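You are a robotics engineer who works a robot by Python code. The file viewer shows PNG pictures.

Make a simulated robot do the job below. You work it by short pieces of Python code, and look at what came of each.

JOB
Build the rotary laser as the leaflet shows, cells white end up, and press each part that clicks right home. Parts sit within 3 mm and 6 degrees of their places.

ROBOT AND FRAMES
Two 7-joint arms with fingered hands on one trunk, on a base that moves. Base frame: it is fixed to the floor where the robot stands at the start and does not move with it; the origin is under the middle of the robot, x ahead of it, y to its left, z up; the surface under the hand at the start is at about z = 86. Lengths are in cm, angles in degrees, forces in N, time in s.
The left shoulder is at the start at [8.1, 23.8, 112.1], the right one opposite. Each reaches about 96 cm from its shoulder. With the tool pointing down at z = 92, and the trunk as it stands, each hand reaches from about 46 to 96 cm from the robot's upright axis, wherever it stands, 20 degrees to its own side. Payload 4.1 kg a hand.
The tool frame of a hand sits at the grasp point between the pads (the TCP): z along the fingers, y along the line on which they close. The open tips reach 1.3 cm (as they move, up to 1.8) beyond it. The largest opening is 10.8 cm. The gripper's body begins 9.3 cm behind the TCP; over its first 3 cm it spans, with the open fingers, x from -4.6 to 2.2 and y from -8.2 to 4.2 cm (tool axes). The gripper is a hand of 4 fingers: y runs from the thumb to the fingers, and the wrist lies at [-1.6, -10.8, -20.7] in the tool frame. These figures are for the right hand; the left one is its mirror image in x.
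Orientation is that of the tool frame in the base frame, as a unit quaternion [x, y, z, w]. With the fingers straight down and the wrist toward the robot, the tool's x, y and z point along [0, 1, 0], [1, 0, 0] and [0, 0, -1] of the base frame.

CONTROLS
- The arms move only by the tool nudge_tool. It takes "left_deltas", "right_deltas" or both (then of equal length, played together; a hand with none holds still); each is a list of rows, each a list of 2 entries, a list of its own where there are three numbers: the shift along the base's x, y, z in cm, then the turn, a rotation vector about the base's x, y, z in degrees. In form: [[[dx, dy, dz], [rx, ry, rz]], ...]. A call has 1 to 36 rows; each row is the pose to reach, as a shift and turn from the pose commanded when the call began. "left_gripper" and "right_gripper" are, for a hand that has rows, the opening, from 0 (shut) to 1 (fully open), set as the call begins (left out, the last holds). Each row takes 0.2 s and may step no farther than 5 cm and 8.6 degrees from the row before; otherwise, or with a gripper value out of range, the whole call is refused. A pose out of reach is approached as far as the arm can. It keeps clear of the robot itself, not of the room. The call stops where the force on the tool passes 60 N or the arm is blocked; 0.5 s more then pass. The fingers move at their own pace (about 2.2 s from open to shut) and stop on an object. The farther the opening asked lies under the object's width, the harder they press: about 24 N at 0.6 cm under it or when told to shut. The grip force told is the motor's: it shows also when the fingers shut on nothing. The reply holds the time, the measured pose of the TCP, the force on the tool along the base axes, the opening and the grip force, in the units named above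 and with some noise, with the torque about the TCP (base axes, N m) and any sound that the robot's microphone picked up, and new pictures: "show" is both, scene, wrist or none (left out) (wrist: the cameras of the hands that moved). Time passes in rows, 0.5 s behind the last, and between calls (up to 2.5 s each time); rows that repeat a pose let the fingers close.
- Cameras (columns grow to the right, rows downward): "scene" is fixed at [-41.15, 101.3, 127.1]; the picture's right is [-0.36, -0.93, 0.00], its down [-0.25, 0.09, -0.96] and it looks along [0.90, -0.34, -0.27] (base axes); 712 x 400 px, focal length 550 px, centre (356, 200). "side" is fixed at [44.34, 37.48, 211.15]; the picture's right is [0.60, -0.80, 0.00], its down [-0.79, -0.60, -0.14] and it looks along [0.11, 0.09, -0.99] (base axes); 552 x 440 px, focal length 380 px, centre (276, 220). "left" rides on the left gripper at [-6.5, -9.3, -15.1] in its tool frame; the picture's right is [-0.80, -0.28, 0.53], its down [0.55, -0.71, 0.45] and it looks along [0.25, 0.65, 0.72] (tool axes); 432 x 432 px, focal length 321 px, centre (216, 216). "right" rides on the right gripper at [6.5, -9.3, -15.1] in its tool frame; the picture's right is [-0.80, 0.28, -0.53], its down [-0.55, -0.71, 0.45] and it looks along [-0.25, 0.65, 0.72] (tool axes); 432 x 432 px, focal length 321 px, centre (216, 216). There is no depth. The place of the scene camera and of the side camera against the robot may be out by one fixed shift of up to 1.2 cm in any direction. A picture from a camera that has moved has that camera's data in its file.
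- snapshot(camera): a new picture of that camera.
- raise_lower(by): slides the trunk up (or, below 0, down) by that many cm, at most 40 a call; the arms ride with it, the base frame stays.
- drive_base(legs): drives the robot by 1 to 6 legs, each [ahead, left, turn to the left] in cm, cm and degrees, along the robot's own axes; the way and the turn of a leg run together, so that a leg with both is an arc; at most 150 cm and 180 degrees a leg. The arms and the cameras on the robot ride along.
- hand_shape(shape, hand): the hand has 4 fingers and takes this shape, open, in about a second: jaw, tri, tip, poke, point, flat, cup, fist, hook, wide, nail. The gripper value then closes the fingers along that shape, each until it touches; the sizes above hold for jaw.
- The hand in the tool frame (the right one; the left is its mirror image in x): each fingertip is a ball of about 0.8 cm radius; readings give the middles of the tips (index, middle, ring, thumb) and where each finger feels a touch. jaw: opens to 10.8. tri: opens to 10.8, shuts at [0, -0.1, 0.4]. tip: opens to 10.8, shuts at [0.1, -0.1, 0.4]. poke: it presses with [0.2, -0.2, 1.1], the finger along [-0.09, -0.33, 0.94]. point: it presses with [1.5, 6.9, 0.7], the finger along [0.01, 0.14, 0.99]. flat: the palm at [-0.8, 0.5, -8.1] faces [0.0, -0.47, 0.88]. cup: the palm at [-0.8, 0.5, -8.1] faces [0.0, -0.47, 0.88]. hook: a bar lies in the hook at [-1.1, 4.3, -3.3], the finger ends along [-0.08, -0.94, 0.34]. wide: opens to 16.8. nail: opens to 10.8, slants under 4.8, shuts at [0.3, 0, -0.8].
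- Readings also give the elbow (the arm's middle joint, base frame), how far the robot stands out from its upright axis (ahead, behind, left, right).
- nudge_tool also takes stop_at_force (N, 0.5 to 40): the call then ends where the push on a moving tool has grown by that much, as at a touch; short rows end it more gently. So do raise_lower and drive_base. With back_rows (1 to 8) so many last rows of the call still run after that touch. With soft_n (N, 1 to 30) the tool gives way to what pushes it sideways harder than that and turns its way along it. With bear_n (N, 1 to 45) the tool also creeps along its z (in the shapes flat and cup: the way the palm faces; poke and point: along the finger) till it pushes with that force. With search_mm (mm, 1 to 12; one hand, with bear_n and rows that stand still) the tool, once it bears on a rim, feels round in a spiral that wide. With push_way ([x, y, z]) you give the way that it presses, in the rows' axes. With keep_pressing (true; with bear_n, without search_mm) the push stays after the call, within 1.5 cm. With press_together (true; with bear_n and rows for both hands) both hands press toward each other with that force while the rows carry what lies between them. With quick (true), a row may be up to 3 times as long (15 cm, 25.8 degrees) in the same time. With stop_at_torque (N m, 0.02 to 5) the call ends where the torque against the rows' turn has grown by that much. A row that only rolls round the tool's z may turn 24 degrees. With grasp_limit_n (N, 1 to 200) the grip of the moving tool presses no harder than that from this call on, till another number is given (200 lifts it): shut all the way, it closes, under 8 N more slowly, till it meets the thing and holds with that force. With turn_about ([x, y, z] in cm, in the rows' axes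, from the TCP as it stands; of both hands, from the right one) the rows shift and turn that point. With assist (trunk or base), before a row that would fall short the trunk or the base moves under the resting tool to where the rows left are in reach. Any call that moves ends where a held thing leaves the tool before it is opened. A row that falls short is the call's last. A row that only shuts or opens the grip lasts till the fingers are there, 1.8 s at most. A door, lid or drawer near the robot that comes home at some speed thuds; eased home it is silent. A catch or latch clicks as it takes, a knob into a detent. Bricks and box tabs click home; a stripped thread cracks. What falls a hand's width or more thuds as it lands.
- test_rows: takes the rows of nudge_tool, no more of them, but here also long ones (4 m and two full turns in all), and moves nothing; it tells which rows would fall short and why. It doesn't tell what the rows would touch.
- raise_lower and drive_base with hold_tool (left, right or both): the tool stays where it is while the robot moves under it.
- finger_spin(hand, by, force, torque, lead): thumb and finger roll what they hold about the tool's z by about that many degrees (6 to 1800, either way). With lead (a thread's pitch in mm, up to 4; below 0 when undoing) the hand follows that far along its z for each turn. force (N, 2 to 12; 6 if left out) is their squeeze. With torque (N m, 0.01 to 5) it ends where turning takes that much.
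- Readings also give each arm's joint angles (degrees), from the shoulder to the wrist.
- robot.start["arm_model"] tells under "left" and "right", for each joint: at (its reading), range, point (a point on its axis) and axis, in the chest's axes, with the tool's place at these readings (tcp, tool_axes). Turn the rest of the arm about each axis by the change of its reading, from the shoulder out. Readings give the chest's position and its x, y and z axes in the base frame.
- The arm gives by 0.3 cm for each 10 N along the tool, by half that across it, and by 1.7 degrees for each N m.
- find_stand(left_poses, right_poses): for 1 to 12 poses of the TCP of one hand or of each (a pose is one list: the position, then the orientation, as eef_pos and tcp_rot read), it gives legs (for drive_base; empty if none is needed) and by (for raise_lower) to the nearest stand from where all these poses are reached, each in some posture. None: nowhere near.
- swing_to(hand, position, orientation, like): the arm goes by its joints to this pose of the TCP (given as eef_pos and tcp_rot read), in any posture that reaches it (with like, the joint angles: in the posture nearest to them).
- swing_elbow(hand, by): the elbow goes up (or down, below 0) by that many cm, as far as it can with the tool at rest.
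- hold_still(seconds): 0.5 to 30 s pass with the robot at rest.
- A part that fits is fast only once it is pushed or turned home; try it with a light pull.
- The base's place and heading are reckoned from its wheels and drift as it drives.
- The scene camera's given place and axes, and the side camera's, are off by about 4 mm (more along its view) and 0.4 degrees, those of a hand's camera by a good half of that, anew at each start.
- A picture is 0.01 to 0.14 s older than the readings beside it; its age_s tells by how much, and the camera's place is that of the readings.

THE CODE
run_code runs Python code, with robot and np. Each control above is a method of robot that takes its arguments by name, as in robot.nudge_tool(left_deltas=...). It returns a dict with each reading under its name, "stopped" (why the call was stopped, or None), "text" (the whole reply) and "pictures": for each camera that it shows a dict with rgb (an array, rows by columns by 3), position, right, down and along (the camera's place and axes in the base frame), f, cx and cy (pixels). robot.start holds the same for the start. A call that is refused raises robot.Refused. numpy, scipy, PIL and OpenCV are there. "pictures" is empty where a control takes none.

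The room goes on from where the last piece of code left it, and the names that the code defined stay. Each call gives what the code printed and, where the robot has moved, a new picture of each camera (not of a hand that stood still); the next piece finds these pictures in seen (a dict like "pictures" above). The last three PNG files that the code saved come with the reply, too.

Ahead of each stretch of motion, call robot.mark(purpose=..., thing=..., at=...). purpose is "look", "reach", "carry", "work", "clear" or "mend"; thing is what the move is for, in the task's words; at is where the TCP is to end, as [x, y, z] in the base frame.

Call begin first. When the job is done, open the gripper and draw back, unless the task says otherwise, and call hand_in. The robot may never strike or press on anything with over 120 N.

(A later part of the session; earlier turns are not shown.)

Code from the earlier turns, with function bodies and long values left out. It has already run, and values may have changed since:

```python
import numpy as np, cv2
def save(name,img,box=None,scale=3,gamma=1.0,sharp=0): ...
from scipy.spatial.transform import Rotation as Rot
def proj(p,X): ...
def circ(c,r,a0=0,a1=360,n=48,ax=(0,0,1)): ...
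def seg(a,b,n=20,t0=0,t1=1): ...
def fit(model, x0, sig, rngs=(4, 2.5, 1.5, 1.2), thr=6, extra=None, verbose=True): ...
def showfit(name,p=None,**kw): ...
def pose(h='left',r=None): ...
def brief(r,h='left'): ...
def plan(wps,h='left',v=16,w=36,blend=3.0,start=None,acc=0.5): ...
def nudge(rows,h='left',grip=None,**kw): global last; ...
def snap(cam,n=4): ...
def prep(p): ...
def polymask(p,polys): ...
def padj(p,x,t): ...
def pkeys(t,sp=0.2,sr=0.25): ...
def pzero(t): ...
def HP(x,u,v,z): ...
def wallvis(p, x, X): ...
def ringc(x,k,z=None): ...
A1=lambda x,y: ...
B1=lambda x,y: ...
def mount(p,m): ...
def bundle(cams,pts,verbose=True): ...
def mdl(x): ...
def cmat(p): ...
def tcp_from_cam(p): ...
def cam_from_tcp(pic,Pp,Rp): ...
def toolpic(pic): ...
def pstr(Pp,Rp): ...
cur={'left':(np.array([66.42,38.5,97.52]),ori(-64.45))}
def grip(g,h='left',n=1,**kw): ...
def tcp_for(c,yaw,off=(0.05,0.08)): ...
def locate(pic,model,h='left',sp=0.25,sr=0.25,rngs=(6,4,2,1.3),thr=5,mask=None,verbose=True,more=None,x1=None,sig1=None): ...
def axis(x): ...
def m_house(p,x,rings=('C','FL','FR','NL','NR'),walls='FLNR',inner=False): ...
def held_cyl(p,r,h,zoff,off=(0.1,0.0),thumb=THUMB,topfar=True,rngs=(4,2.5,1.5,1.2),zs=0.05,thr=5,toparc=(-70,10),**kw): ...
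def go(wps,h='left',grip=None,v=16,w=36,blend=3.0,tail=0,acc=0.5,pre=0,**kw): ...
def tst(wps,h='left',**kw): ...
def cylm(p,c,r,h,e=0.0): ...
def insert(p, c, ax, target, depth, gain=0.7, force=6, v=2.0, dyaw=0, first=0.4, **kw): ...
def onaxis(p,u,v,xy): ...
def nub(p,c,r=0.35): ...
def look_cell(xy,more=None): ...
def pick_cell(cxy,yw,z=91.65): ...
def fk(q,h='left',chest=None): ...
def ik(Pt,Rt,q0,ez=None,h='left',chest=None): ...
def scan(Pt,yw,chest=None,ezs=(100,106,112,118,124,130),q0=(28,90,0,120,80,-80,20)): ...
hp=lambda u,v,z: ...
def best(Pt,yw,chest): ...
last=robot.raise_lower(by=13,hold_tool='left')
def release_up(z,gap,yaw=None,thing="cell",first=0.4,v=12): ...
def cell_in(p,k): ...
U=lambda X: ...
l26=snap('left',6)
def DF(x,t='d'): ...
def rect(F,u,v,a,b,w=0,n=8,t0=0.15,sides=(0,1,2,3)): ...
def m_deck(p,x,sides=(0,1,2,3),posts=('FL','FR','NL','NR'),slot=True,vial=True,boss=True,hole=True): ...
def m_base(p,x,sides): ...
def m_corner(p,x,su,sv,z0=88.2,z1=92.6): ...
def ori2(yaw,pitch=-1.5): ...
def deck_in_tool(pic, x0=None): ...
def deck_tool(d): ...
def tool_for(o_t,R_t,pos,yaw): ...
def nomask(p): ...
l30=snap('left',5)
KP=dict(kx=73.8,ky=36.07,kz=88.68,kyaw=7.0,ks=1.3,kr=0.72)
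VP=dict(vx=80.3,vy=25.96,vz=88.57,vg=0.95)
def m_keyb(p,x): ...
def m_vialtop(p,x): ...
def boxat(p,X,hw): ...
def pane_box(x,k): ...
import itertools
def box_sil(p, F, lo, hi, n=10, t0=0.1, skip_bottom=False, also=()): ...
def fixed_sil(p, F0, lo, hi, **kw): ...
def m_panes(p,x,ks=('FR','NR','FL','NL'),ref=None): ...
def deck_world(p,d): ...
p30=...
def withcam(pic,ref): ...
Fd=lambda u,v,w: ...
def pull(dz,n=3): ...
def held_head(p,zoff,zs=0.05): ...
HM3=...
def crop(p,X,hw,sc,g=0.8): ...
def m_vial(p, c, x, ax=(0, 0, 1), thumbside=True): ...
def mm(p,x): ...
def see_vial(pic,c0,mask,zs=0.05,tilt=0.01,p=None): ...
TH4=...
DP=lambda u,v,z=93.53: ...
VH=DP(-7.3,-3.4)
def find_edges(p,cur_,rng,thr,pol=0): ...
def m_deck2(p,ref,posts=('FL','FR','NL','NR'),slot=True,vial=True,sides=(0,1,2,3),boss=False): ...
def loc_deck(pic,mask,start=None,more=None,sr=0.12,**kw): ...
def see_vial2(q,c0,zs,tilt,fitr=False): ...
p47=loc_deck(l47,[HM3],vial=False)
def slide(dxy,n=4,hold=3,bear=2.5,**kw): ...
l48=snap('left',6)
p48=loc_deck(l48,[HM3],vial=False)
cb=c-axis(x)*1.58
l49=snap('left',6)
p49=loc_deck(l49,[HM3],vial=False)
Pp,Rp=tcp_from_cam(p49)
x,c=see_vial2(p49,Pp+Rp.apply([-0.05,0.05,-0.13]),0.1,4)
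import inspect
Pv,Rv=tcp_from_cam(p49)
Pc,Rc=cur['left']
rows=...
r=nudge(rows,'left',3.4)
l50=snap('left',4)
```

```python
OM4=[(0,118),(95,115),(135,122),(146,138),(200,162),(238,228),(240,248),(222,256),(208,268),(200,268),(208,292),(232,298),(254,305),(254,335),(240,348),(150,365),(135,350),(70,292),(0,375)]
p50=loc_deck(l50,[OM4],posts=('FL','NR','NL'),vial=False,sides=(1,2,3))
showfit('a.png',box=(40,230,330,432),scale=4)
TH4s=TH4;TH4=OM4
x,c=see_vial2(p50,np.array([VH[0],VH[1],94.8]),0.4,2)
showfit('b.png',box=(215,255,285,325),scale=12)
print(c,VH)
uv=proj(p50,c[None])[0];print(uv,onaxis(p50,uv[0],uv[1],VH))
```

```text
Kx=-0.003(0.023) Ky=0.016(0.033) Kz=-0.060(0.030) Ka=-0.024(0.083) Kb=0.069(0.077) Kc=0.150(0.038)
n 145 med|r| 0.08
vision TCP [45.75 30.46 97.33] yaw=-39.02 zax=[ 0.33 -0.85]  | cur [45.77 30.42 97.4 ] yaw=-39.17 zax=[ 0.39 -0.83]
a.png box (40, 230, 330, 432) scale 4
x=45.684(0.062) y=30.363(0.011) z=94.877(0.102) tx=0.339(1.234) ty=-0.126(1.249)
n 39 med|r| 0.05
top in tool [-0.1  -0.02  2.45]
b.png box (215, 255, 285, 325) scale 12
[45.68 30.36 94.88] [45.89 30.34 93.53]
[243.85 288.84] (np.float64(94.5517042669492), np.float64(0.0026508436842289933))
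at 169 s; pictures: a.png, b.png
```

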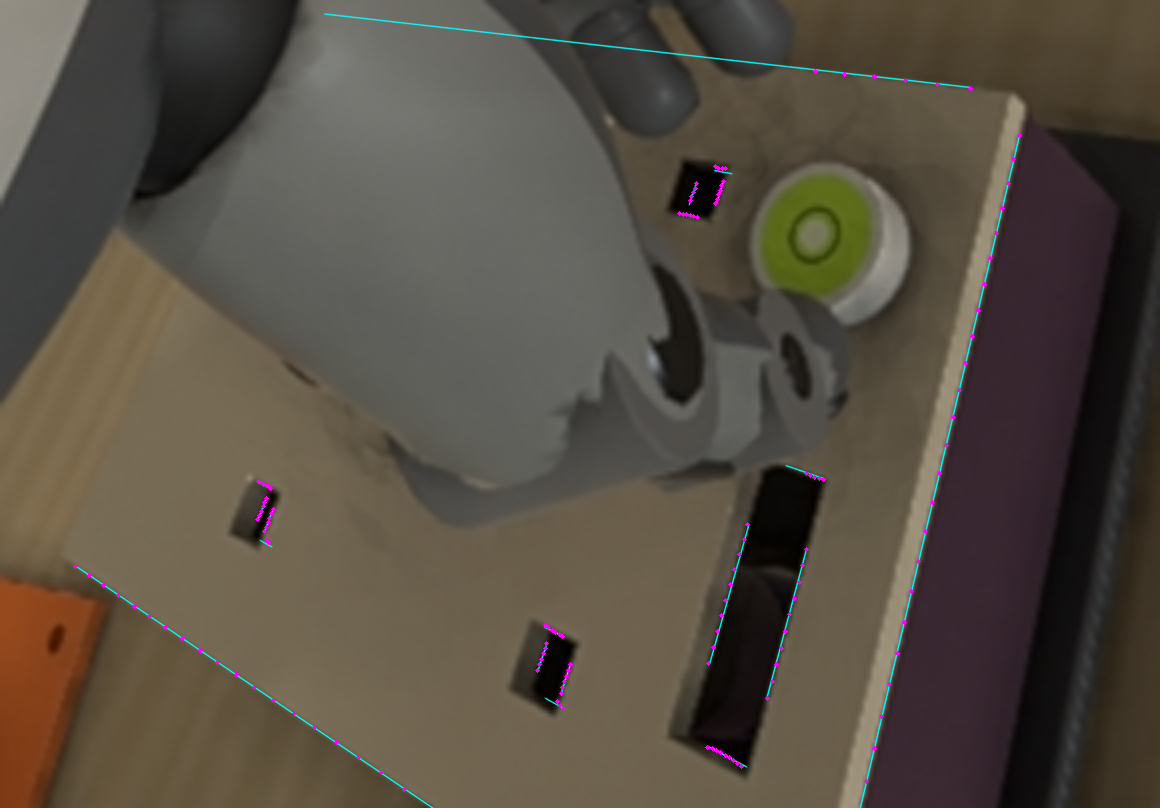

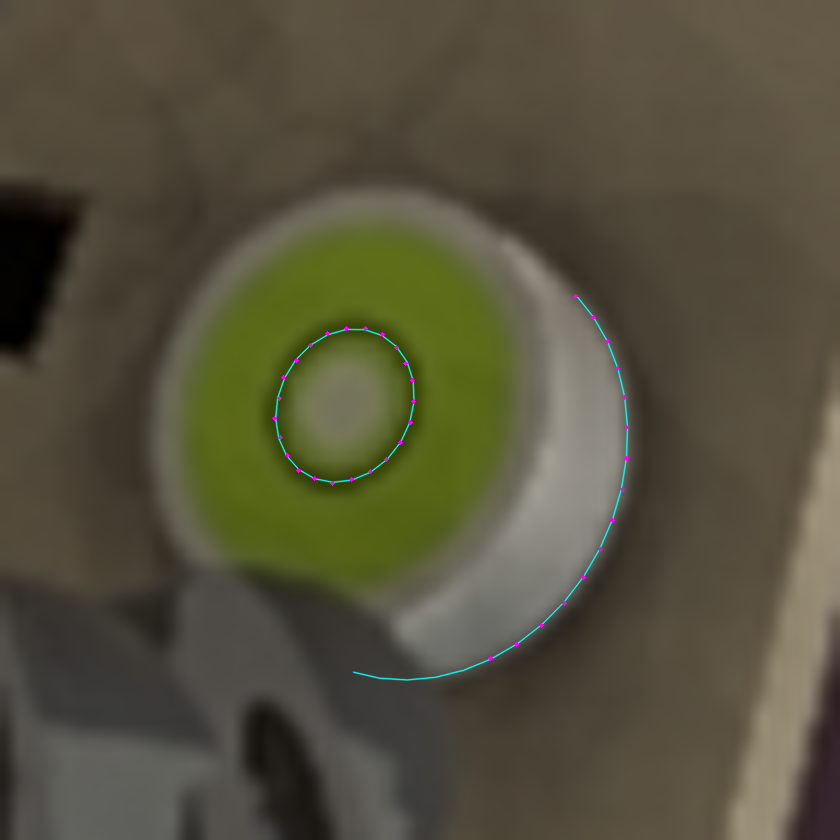

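```python
cur['left']=(tcp_from_cam(p50)[0]*0.5+cur['left'][0]*0.5,cur['left'][1])
K0=np.array([KP['kx'],KP['ky'],88.5])
def tl(wps):
    # long rows test
    p0,Q0=cur['left'];rows=plan(wps,start=cur['left'],v=40,w=70,acc=0.3)
    t=robot.test_rows(left_deltas=rows[:36])['text'];print(len(rows),t[:700])
for yw in(-83.1,6.9):
    print(yw);tl([((46,31,102),-45),((K0[0],K0[1],100),yw),(K0,yw)])
print(last['text'])
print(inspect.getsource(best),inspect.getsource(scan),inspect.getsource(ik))
ims=[]
for nm in ['l42','l43','l35','l36','l26','l30']:
    q=globals()[nm];uv=proj(q,K0[None])[0];print(nm,uv,np.linalg.norm(q['position']-K0))
```

```text
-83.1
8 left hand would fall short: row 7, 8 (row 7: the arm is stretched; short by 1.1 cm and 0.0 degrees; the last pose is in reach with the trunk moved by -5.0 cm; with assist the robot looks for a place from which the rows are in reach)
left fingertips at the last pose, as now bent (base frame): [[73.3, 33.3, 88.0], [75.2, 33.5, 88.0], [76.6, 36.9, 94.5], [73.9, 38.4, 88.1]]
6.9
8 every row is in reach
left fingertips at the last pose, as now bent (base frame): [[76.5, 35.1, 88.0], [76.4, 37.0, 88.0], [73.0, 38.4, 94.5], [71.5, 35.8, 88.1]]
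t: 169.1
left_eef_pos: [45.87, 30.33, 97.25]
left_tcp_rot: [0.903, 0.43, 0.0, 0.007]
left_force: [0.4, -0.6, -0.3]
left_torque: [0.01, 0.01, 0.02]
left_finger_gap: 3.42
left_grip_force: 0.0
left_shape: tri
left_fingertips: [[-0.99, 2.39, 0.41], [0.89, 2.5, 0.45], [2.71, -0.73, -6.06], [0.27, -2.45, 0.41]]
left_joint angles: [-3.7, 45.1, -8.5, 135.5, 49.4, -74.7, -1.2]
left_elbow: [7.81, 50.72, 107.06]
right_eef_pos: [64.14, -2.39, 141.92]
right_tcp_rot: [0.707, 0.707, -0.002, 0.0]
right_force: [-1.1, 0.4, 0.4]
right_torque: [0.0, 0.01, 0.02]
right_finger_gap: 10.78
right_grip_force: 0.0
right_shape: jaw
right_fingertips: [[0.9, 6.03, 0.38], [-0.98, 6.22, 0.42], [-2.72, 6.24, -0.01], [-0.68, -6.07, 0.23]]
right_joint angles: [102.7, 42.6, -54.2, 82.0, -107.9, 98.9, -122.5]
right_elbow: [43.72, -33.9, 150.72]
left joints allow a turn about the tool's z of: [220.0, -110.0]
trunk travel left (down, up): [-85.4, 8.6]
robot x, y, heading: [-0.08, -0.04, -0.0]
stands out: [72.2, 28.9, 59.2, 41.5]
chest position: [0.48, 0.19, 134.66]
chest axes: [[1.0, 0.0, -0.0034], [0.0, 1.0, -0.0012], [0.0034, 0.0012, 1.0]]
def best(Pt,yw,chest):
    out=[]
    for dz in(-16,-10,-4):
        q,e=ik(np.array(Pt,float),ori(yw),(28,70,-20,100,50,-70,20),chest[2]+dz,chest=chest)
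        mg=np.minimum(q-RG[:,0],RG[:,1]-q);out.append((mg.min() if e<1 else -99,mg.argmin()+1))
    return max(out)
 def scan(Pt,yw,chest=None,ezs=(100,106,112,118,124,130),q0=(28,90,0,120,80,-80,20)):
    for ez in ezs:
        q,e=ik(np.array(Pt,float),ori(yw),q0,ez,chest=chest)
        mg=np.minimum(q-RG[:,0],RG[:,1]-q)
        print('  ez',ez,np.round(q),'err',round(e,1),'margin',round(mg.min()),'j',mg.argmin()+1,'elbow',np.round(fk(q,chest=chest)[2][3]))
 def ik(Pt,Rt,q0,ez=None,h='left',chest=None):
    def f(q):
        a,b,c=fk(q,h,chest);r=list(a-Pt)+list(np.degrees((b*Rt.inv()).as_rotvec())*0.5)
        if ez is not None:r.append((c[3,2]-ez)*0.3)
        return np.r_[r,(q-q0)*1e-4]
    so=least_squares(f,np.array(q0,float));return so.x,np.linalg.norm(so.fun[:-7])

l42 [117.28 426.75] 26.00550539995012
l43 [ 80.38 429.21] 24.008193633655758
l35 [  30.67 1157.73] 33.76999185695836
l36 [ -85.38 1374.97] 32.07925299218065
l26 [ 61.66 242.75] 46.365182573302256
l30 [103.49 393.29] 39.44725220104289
at 169 s; pictures: scene, side
```

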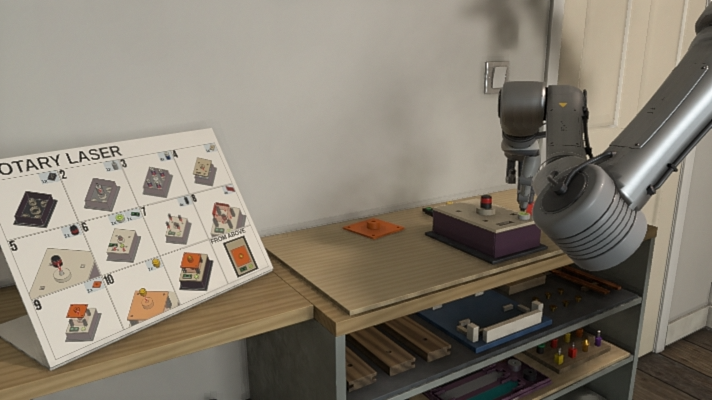

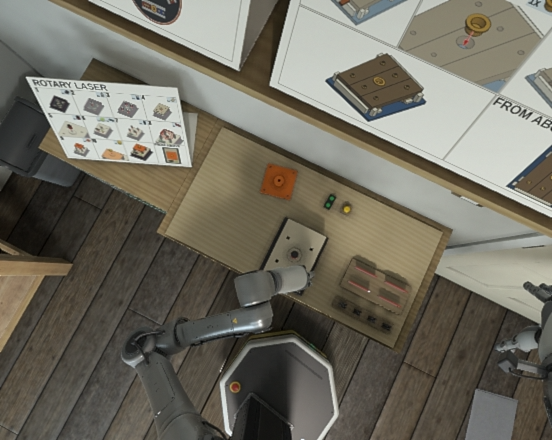

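```python
save('a.png',l30['rgb'],box=(70,360,140,432),scale=12,gamma=0.7)
save('b.png',l26['rgb'],box=(30,210,100,280),scale=12,gamma=0.7)
sdx=snap('side',8);scx=snap('scene',8)
save('c.png',scx['rgb'],box=(0,120,280,375),scale=5,sharp=0.6)
```

```text
at 169 s; pictures: a.png, b.png, c.png
```

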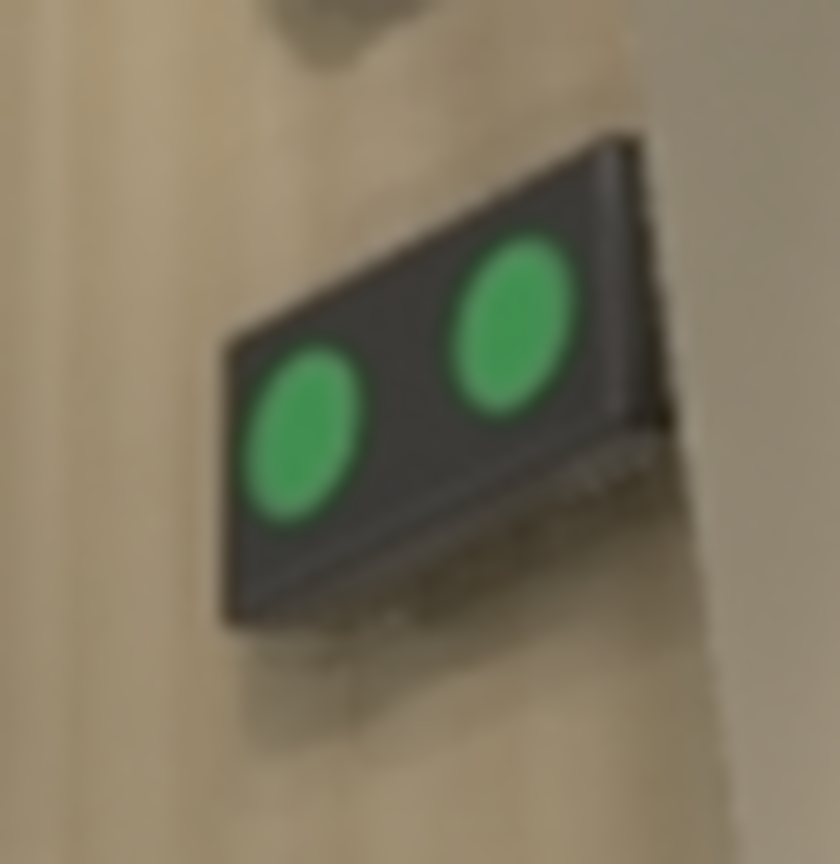

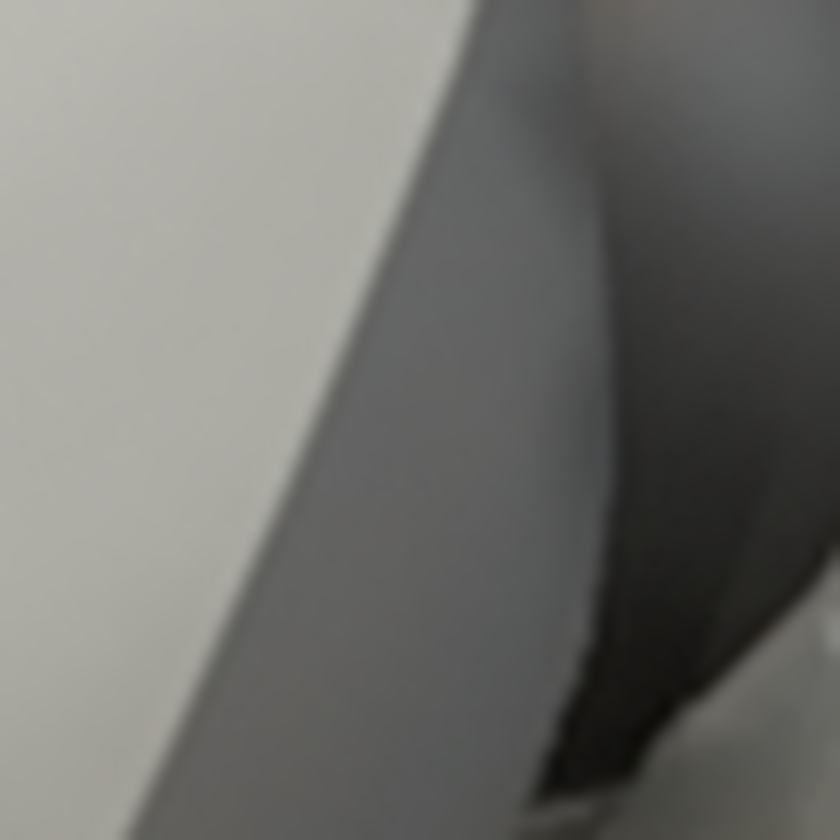

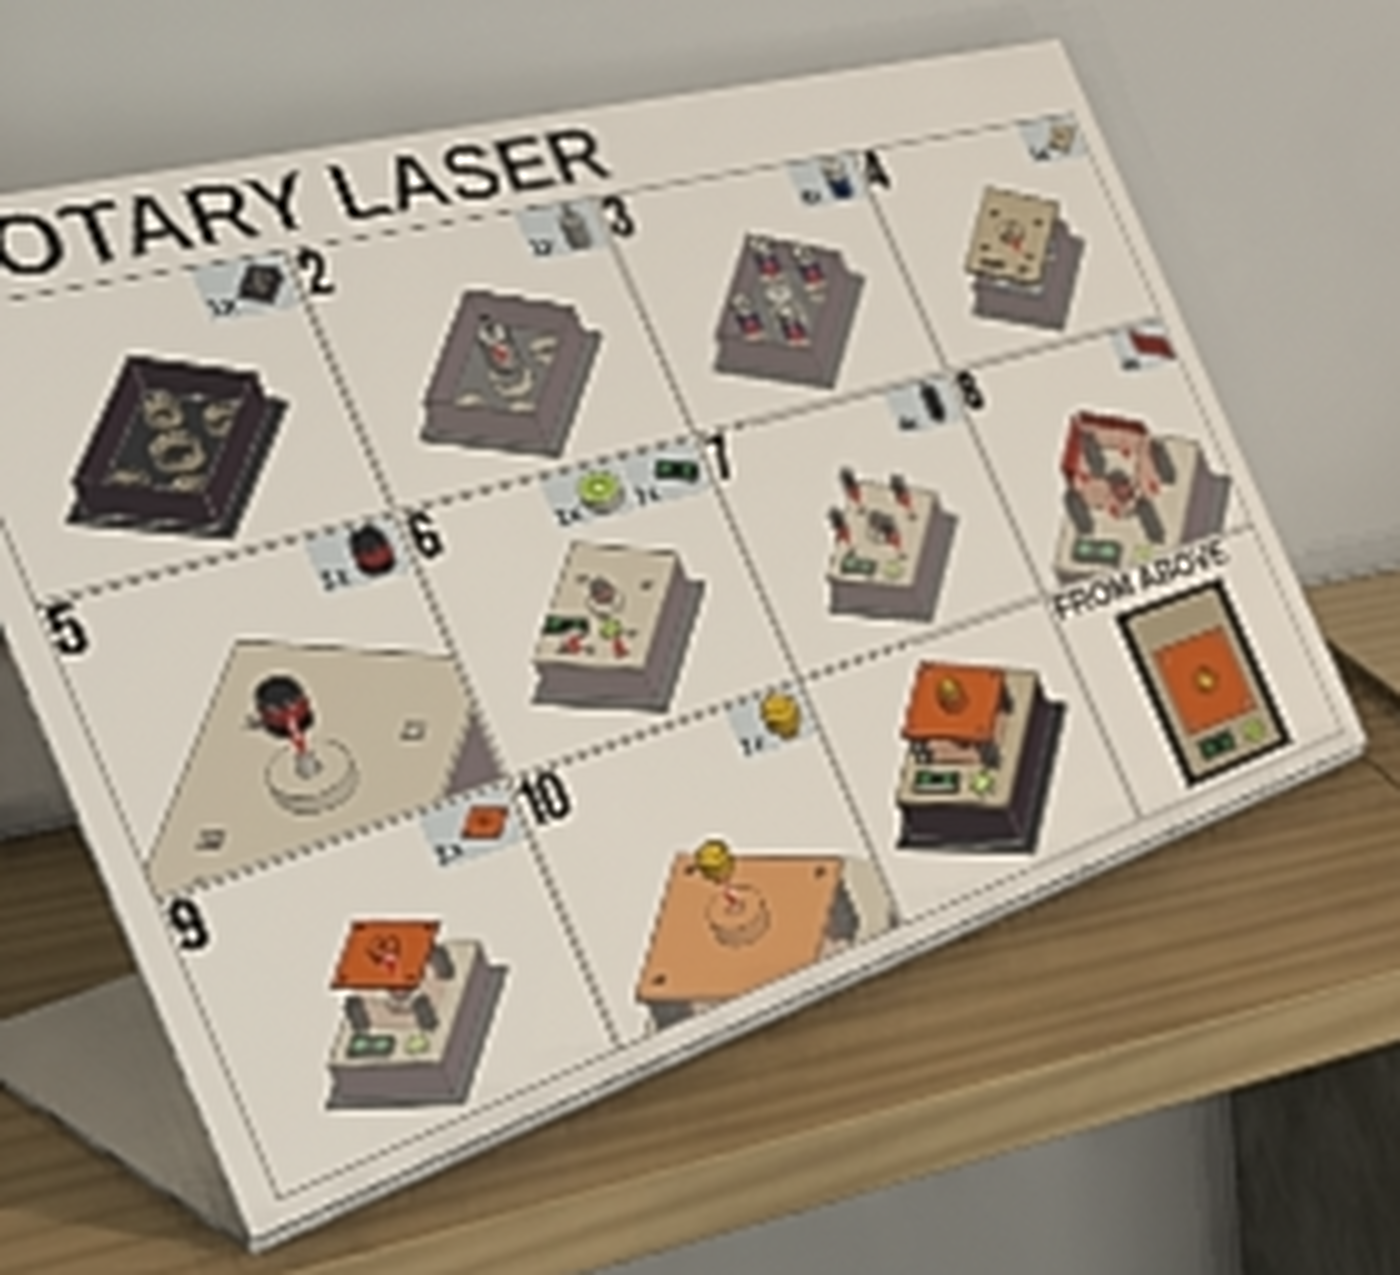

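```python
T=tcp_for([KP['kx'],KP['ky'],91.3],KP['kyaw'],off=(0.03,0.05))
wp=[((46.3,30.5,101),-37),((60,33,101),-10),((T[0],T[1],96),KP['kyaw']),(T,None)]
tst(wp)
robot.mark(purpose="reach",thing="keypad",at=[float(T[0]),float(T[1]),88.5])
r=go(wp,grip=5.9,v=18,blend=3)
l51=snap('left',4);save('a.png',l51['rgb'],scale=2.5,gamma=0.8)
print(r['left_fingertips'])
```

```text
12 every row is in reach
t=172.1 stop=None pos=[74.06 35.9  91.26] yaw=6.73 z_axis=[0.06 0.41] F=[0.3, 0.2, -0.2] T=[-0.02, 0.05, 0.01] gap=5.72 grip=0.1
   | left joints allow a turn about the tool's z of: [80.0, -100.0]
[[-1.06, 3.69, 0.48], [0.9, 3.73, 0.38], [2.69, -0.74, -6.02], [0.38, -3.77, 0.28]]
at 172 s; pictures: scene, left, side, a.png
```

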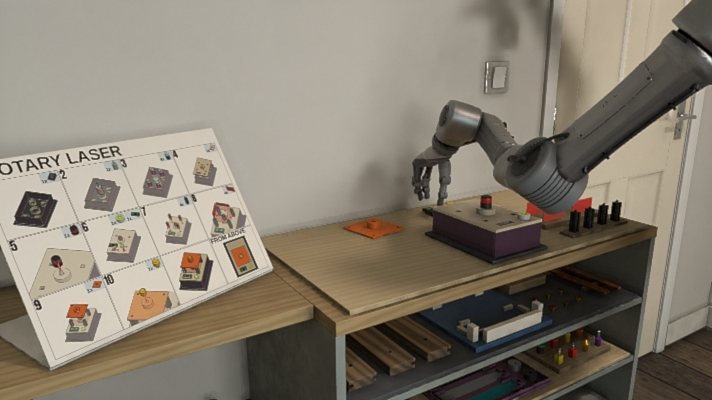

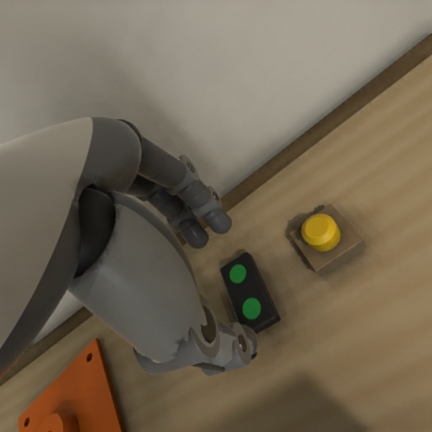

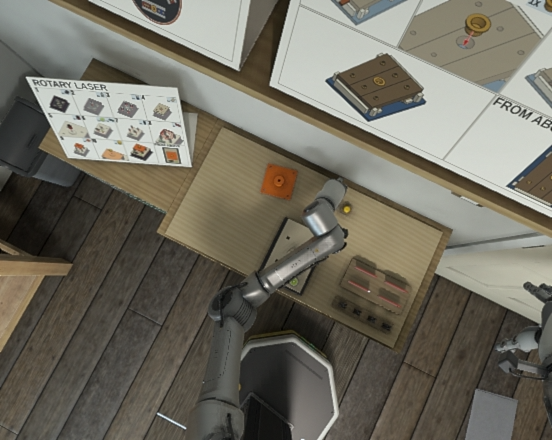

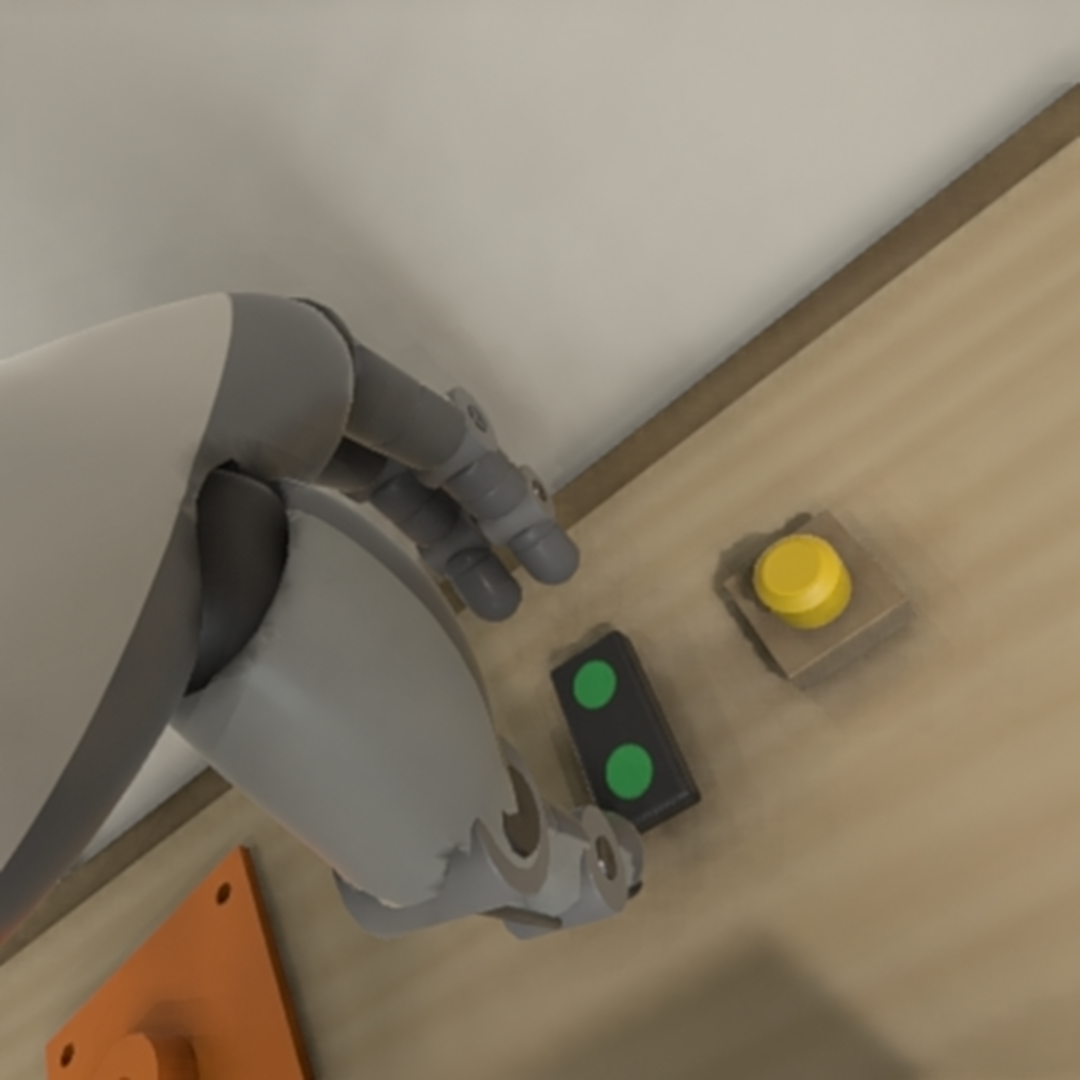

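```python
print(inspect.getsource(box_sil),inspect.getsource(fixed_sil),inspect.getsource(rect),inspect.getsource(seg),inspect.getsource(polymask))
save('a.png',l51['rgb'],box=(205,240,295,345),scale=10,gamma=0.5)
print(pstr(*cur['left']))
p51,x=locate(l51,m_keyb,sp=0.25,sr=0.25)
print(VP)
```

```text
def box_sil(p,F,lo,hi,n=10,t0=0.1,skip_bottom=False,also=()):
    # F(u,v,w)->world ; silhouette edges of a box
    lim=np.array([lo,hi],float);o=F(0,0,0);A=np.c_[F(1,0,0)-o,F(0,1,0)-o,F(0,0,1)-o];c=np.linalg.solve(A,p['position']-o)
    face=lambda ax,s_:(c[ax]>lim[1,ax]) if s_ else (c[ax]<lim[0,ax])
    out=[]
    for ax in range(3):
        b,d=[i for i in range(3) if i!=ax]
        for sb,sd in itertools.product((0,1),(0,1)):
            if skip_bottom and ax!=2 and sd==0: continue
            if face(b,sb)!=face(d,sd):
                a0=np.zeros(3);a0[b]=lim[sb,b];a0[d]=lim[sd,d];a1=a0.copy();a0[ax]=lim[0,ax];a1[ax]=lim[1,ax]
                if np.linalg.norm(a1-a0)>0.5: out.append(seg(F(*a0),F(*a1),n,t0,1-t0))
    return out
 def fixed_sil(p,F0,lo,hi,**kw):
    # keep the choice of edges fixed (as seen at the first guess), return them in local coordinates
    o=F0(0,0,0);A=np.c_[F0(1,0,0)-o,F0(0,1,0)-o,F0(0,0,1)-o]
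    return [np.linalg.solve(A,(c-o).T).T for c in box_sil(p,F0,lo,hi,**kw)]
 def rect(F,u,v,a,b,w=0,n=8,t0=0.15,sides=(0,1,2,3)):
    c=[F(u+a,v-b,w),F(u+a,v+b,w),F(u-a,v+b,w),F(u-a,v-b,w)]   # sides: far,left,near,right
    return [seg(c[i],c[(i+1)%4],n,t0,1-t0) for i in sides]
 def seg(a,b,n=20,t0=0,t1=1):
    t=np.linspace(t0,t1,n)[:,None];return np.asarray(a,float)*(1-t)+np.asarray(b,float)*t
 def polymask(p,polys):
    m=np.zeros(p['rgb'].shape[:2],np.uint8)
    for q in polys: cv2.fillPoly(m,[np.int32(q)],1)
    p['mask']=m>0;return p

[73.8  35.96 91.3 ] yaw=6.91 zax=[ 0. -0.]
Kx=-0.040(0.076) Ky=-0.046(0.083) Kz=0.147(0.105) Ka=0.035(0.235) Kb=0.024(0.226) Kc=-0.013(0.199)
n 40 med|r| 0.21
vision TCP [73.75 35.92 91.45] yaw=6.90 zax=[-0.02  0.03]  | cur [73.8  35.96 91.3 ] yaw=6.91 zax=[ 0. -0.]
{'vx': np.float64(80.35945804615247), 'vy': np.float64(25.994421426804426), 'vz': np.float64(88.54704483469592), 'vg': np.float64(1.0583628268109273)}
at 172 s; pictures: a.png
```

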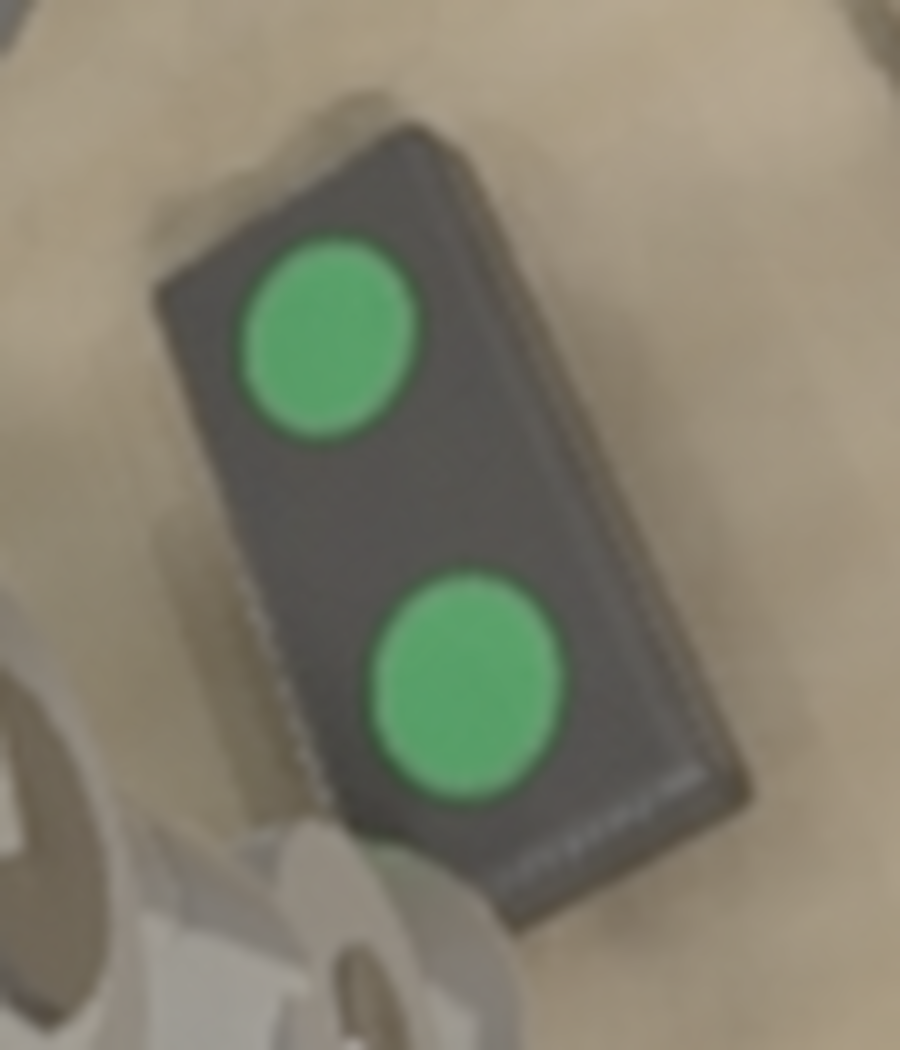

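```python
def rbox(p,ref,c,R,half,rr,n=12,t0=0.15,skip=None,minlen=0.6):
    # silhouette edges of a box with rounded edges; choice of edges from ref=(cam position, c0, R0)
    half=np.array(half,float);cl=ref[2].inv().apply(ref[0]-ref[1]);out=[]
    face=lambda ax,s_: cl[ax]*s_>ref[3][ax]
    for ax in range(3):
        b,d=[i for i in range(3) if i!=ax]
        if ref[3][ax]*2<minlen: continue
        for sb,sd in itertools.product((-1,1),(-1,1)):
            if face(b,sb)!=face(d,sd):
                if skip and skip(ax,sb,sd): continue
                a0=np.zeros(3);a0[b]=sb*(half[b]-rr);a0[d]=sd*(half[d]-rr);a1=a0.copy();a0[ax]=-half[ax];a1[ax]=half[ax]
                A0,A1=c+R.apply(a0),c+R.apply(a1);nn=np.cross(A1-A0,p['position']-A0);nn/=np.linalg.norm(nn)
                o=np.zeros(3);o[b]=sb;o[d]=sd
                if nn@R.apply(o)<0: nn=-nn
                out.append(seg(A0+rr*nn,A1+rr*nn,n,t0,1-t0))
    return out
def Rzr(a): return Rot.from_euler('z',a,degrees=True)
def m_key(p,c,R,x,ref):
    # c: middle of the top
    cb=c-R.apply([0,0,x['kh']/2])
    return [(p,circ(c+R.apply([s_*x['ks'],0,x['kb_']]),x['kr'],n=24,ax=R.apply([0,0,1]))) for s_ in(1,-1)]+[(p,q) for q in rbox(p,ref,cb,R,(x['kA'],x['kB'],x['kh']/2),x['krr'],minlen=1.2)]
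OM5=[(0,140),(95,115),(135,122),(146,138),(190,152),(234,222),(228,236),(208,248),(196,252),(202,292),(220,318),(244,320),(259,332),(259,360),(245,372),(205,378),(145,376),(130,350),(70,292),(0,375)]
polymask(p51,[OM5])
K0=np.array([KP['kx'],KP['ky'],KP['kz']]);R0k=Rzr(KP['kyaw'])
print([k for k in ('p30','p31','p42','p43') if k in globals()])
p30k=dict(p30);polymask(p30k,[[(118,360),(140,360),(140,432),(130,432),(124,392)]])
refs={id(q):(q['position'],K0-[0,0,0.4],R0k,(2.4,1.1,0.4)) for q in (p51,p30k)}
def m(x):
    c=np.array([x['kx'],x['ky'],x['kz']]);R=Rzr(x['kyaw'])
    pa=padj(p30k,x,'A')
    return m_key(p51,c,R,x,refs[id(p51)])+m_key(pa,c,R,x,refs[id(p30k)])
xk=fit(m,{**KP,'kA':2.4,'kB':1.1,'kh':0.85,'krr':0.15,'kb_':0.02,**pzero('A')},dict(kx=.2,ky=.2,kz=.2,kyaw=2,ks=.1,kr=.1,kA=.3,kB=.3,kh=.3,krr=.05,kb_=.03,**pkeys('A',0.1,0.15)),rngs=(4,2.5,1.5,1.2),thr=5)
showfit('a.png',box=(205,240,295,345),scale=10,gamma=0.5)
showfit('b.png',p=p30k,box=(70,360,140,432),scale=12,gamma=0.5)
```

```text
['p30', 'p31', 'p42']
kx=73.851(0.051) ky=35.996(0.044) kz=88.539(0.110) kyaw=7.011(0.198) ks=1.280(0.009) kr=0.630(0.005) kA=2.441(0.032) kB=1.151(0.022) kh=1.017(0.078) krr=0.148(0.047) kb_=0.020(0.024) Ax=0.006(0.087) Ay=-0.010(0.079) Az=0.016(0.084) Aa=-0.025(0.136) Ab=0.028(0.105) Ac=0.030(0.123)
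n 168 med|r| 0.12
a.png box (205, 240, 295, 345) scale 10
b.png box (70, 360, 140, 432) scale 12
at 172 s; pictures: a.png, b.png
```

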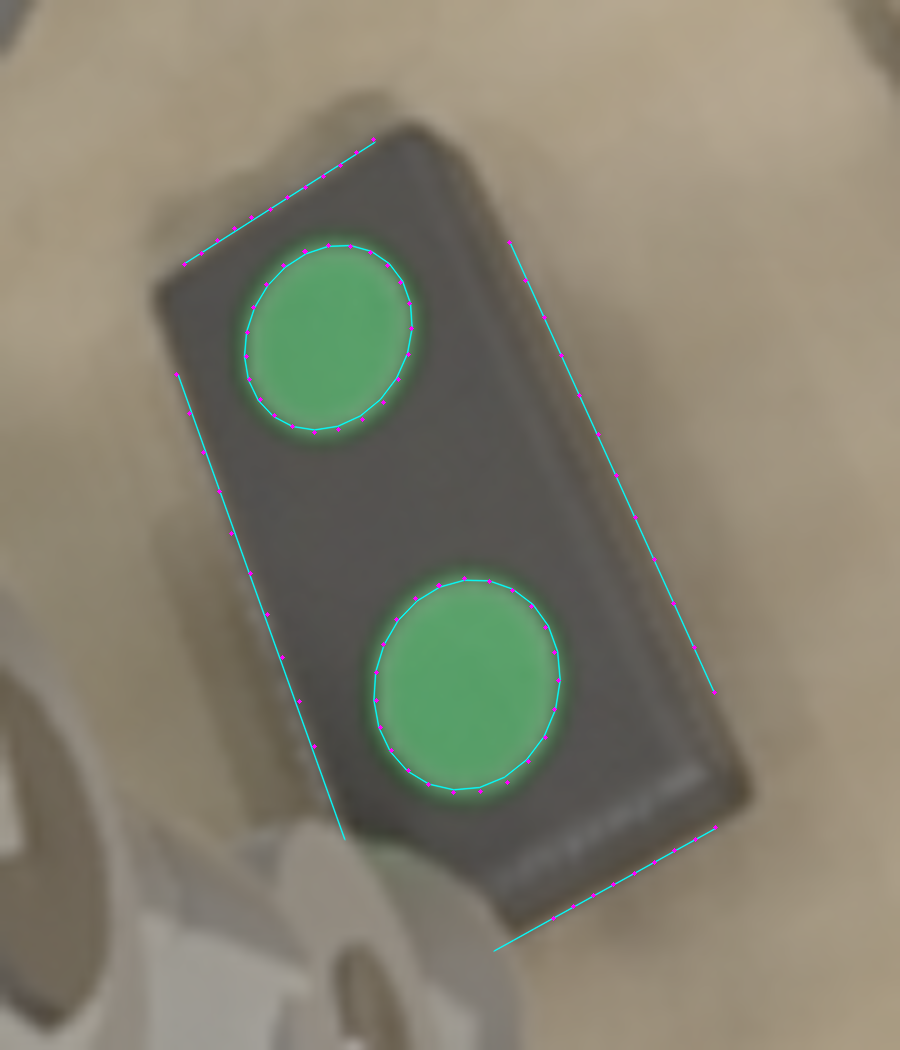

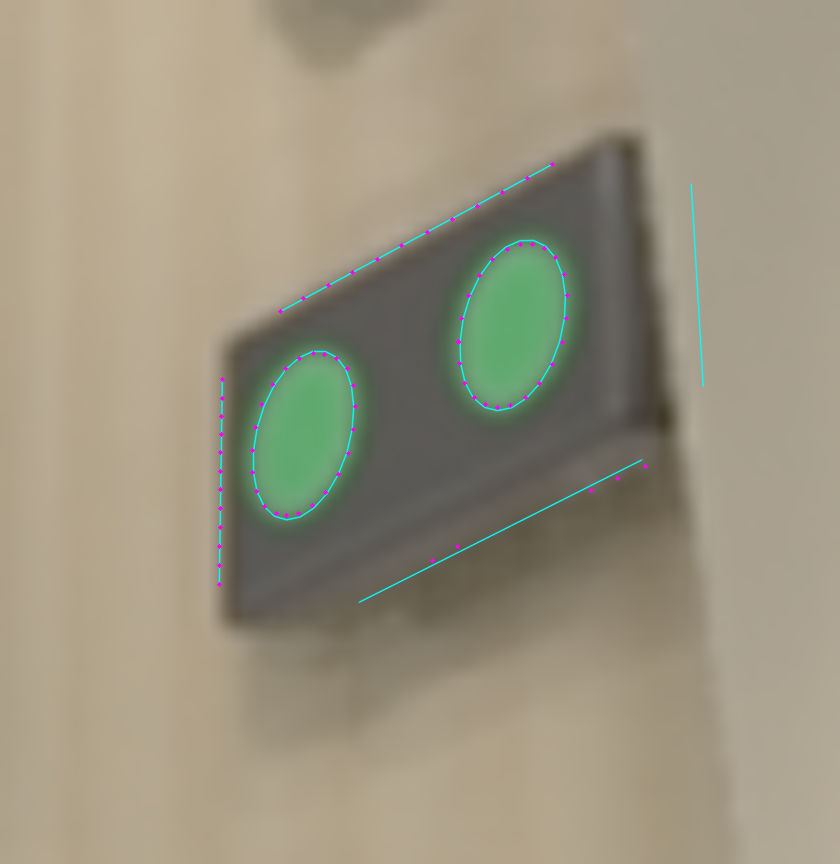

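```python
KM={k:xk[k] for k in('ks','kr','kA','kB','kh','krr','kb_')}
Pv=tcp_from_cam(p51)[0];cur['left']=(Pv,cur['left'][1])
T=tcp_for([xk['kx'],xk['ky'],88.5],7.0,off=(0.03,0.03))
r=go([((T[0],T[1],89.8),ori2(7.0,-1.0)),(T,None)],v=5,blend=0.5,acc=0.3,stop_at_force=4)
l52=snap('left',4)
p52,x=locate(l52,lambda p,x:[(p,circ(np.array([xk['kx'],xk['ky'],xk['kz']])+Rzr(xk['kyaw']).apply([s_*KM['ks'],0,0.02]),KM['kr'],n=24)) for s_ in(1,-1)],sp=0.15,sr=0.15)
showfit('a.png',box=(160,180,290,350),scale=6,gamma=0.6)
```

```text
t=174.0 stop=None pos=[74.06 35.84 88.2 ] yaw=6.89 z_axis=[1.03 0.47] F=[0.3, -0.1, 0.2] T=[-0.03, 0.05, 0.01] gap=5.72 grip=0.2
   | left_touch: [-, -, -, [0.02, -4.24, 1.3]]
   | left joints allow a turn about the tool's z of: [80.0, -100.0]
Kx=-0.054(0.046) Ky=-0.102(0.049) Kz=-0.046(0.067) Ka=-0.019(0.143) Kb=0.054(0.139) Kc=-0.018(0.131)
n 48 med|r| 0.21
vision TCP [73.76 35.85 88.44] yaw=6.98 zax=[0.94 0.1 ]  | cur [73.82 35.96 88.5 ] yaw=7.00 zax=[0.99 0.12]
a.png box (160, 180, 290, 350) scale 6
at 174 s; pictures: scene, left, side, a.png
```

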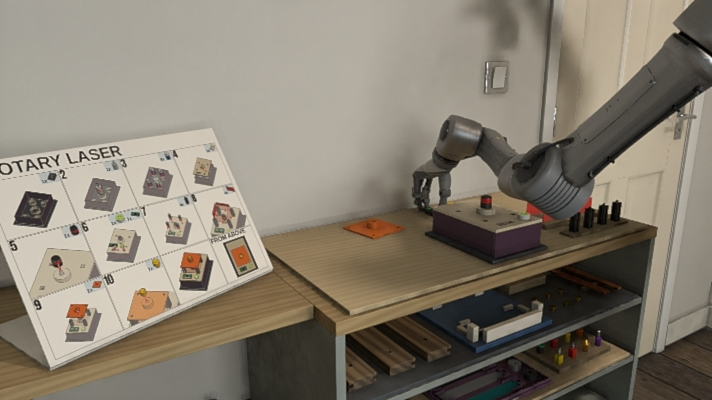

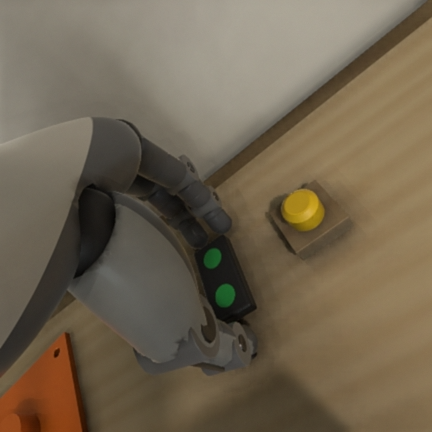

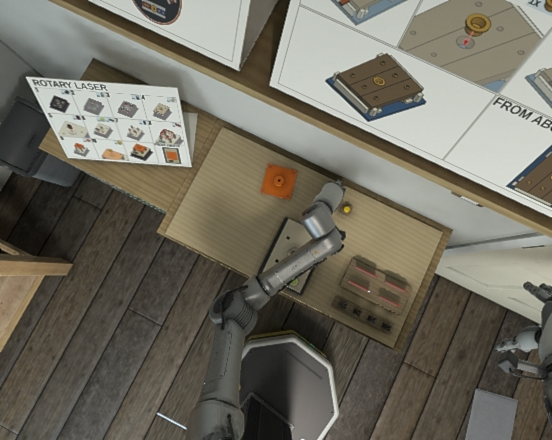

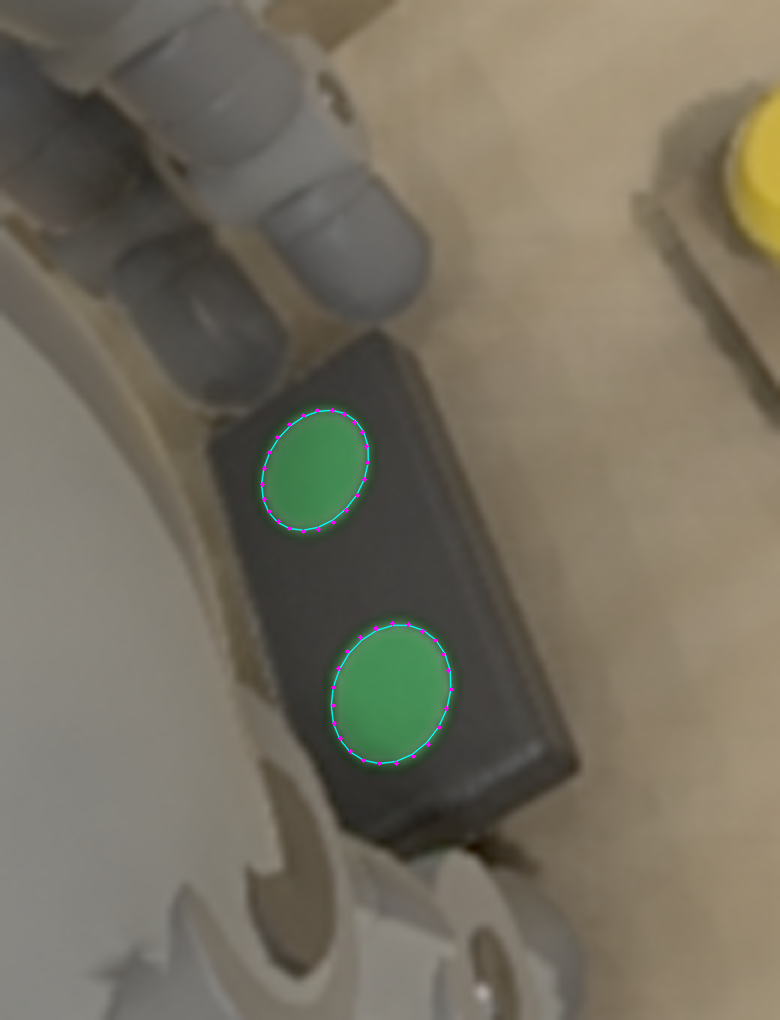

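```python
cur['left']=(tcp_from_cam(p52)[0]+[0,0,-0.02],cur['left'][1])
d=np.array([0.06,0.14,0.13])
rows=[[[float(t) for t in d],[0.,0,0]]]*2
r=nudge(rows,grip=5.72);cur['left']=(cur['left'][0]+d,cur['left'][1])
r=grip(3.4,n=1,grasp_limit_n=7)
l53=snap('left',4)
save('a.png',l53['rgb'],box=(160,180,290,350),scale=6,gamma=0.6)
```

```text
t=174.6 stop=None pos=[74.11 35.91 88.25] yaw=6.89 z_axis=[1.03 0.47] F=[0.2, -0.2, 0.7] T=[-0.02, -0.04, 0.0] gap=5.73 grip=0.1
   | left joints allow a turn about the tool's z of: [80.0, -100.0]
t=175.9 stop=None pos=[74.1  35.9  88.27] yaw=6.89 z_axis=[1.03 0.47] F=[-0.4, -0.5, -0.4] T=[-0.02, 0.02, -0.01] gap=4.44 grip=7.0
   | left_mean force: [-0.07, 0.21, 0.08]
   | left_touch: [[-0.9, 2.42, 0.43], [0.99, 2.46, 0.45], -, [0.27, -2.62, 0.4]]
   | left joints allow a turn about the tool's z of: [80.0, -100.0]
[[-0.88, 3.03, 0.47], [1.02, 2.98, 0.39], [2.64, -0.66, -6.62], [0.39, -3.16, 0.31]] [('left_touch', [[-0.9, 2.42, 0.43], [0.99, 2.46, 0.45], None, [0.27, -2.62, 0.4]])]
at 176 s; pictures: scene, left, side, a.png
```

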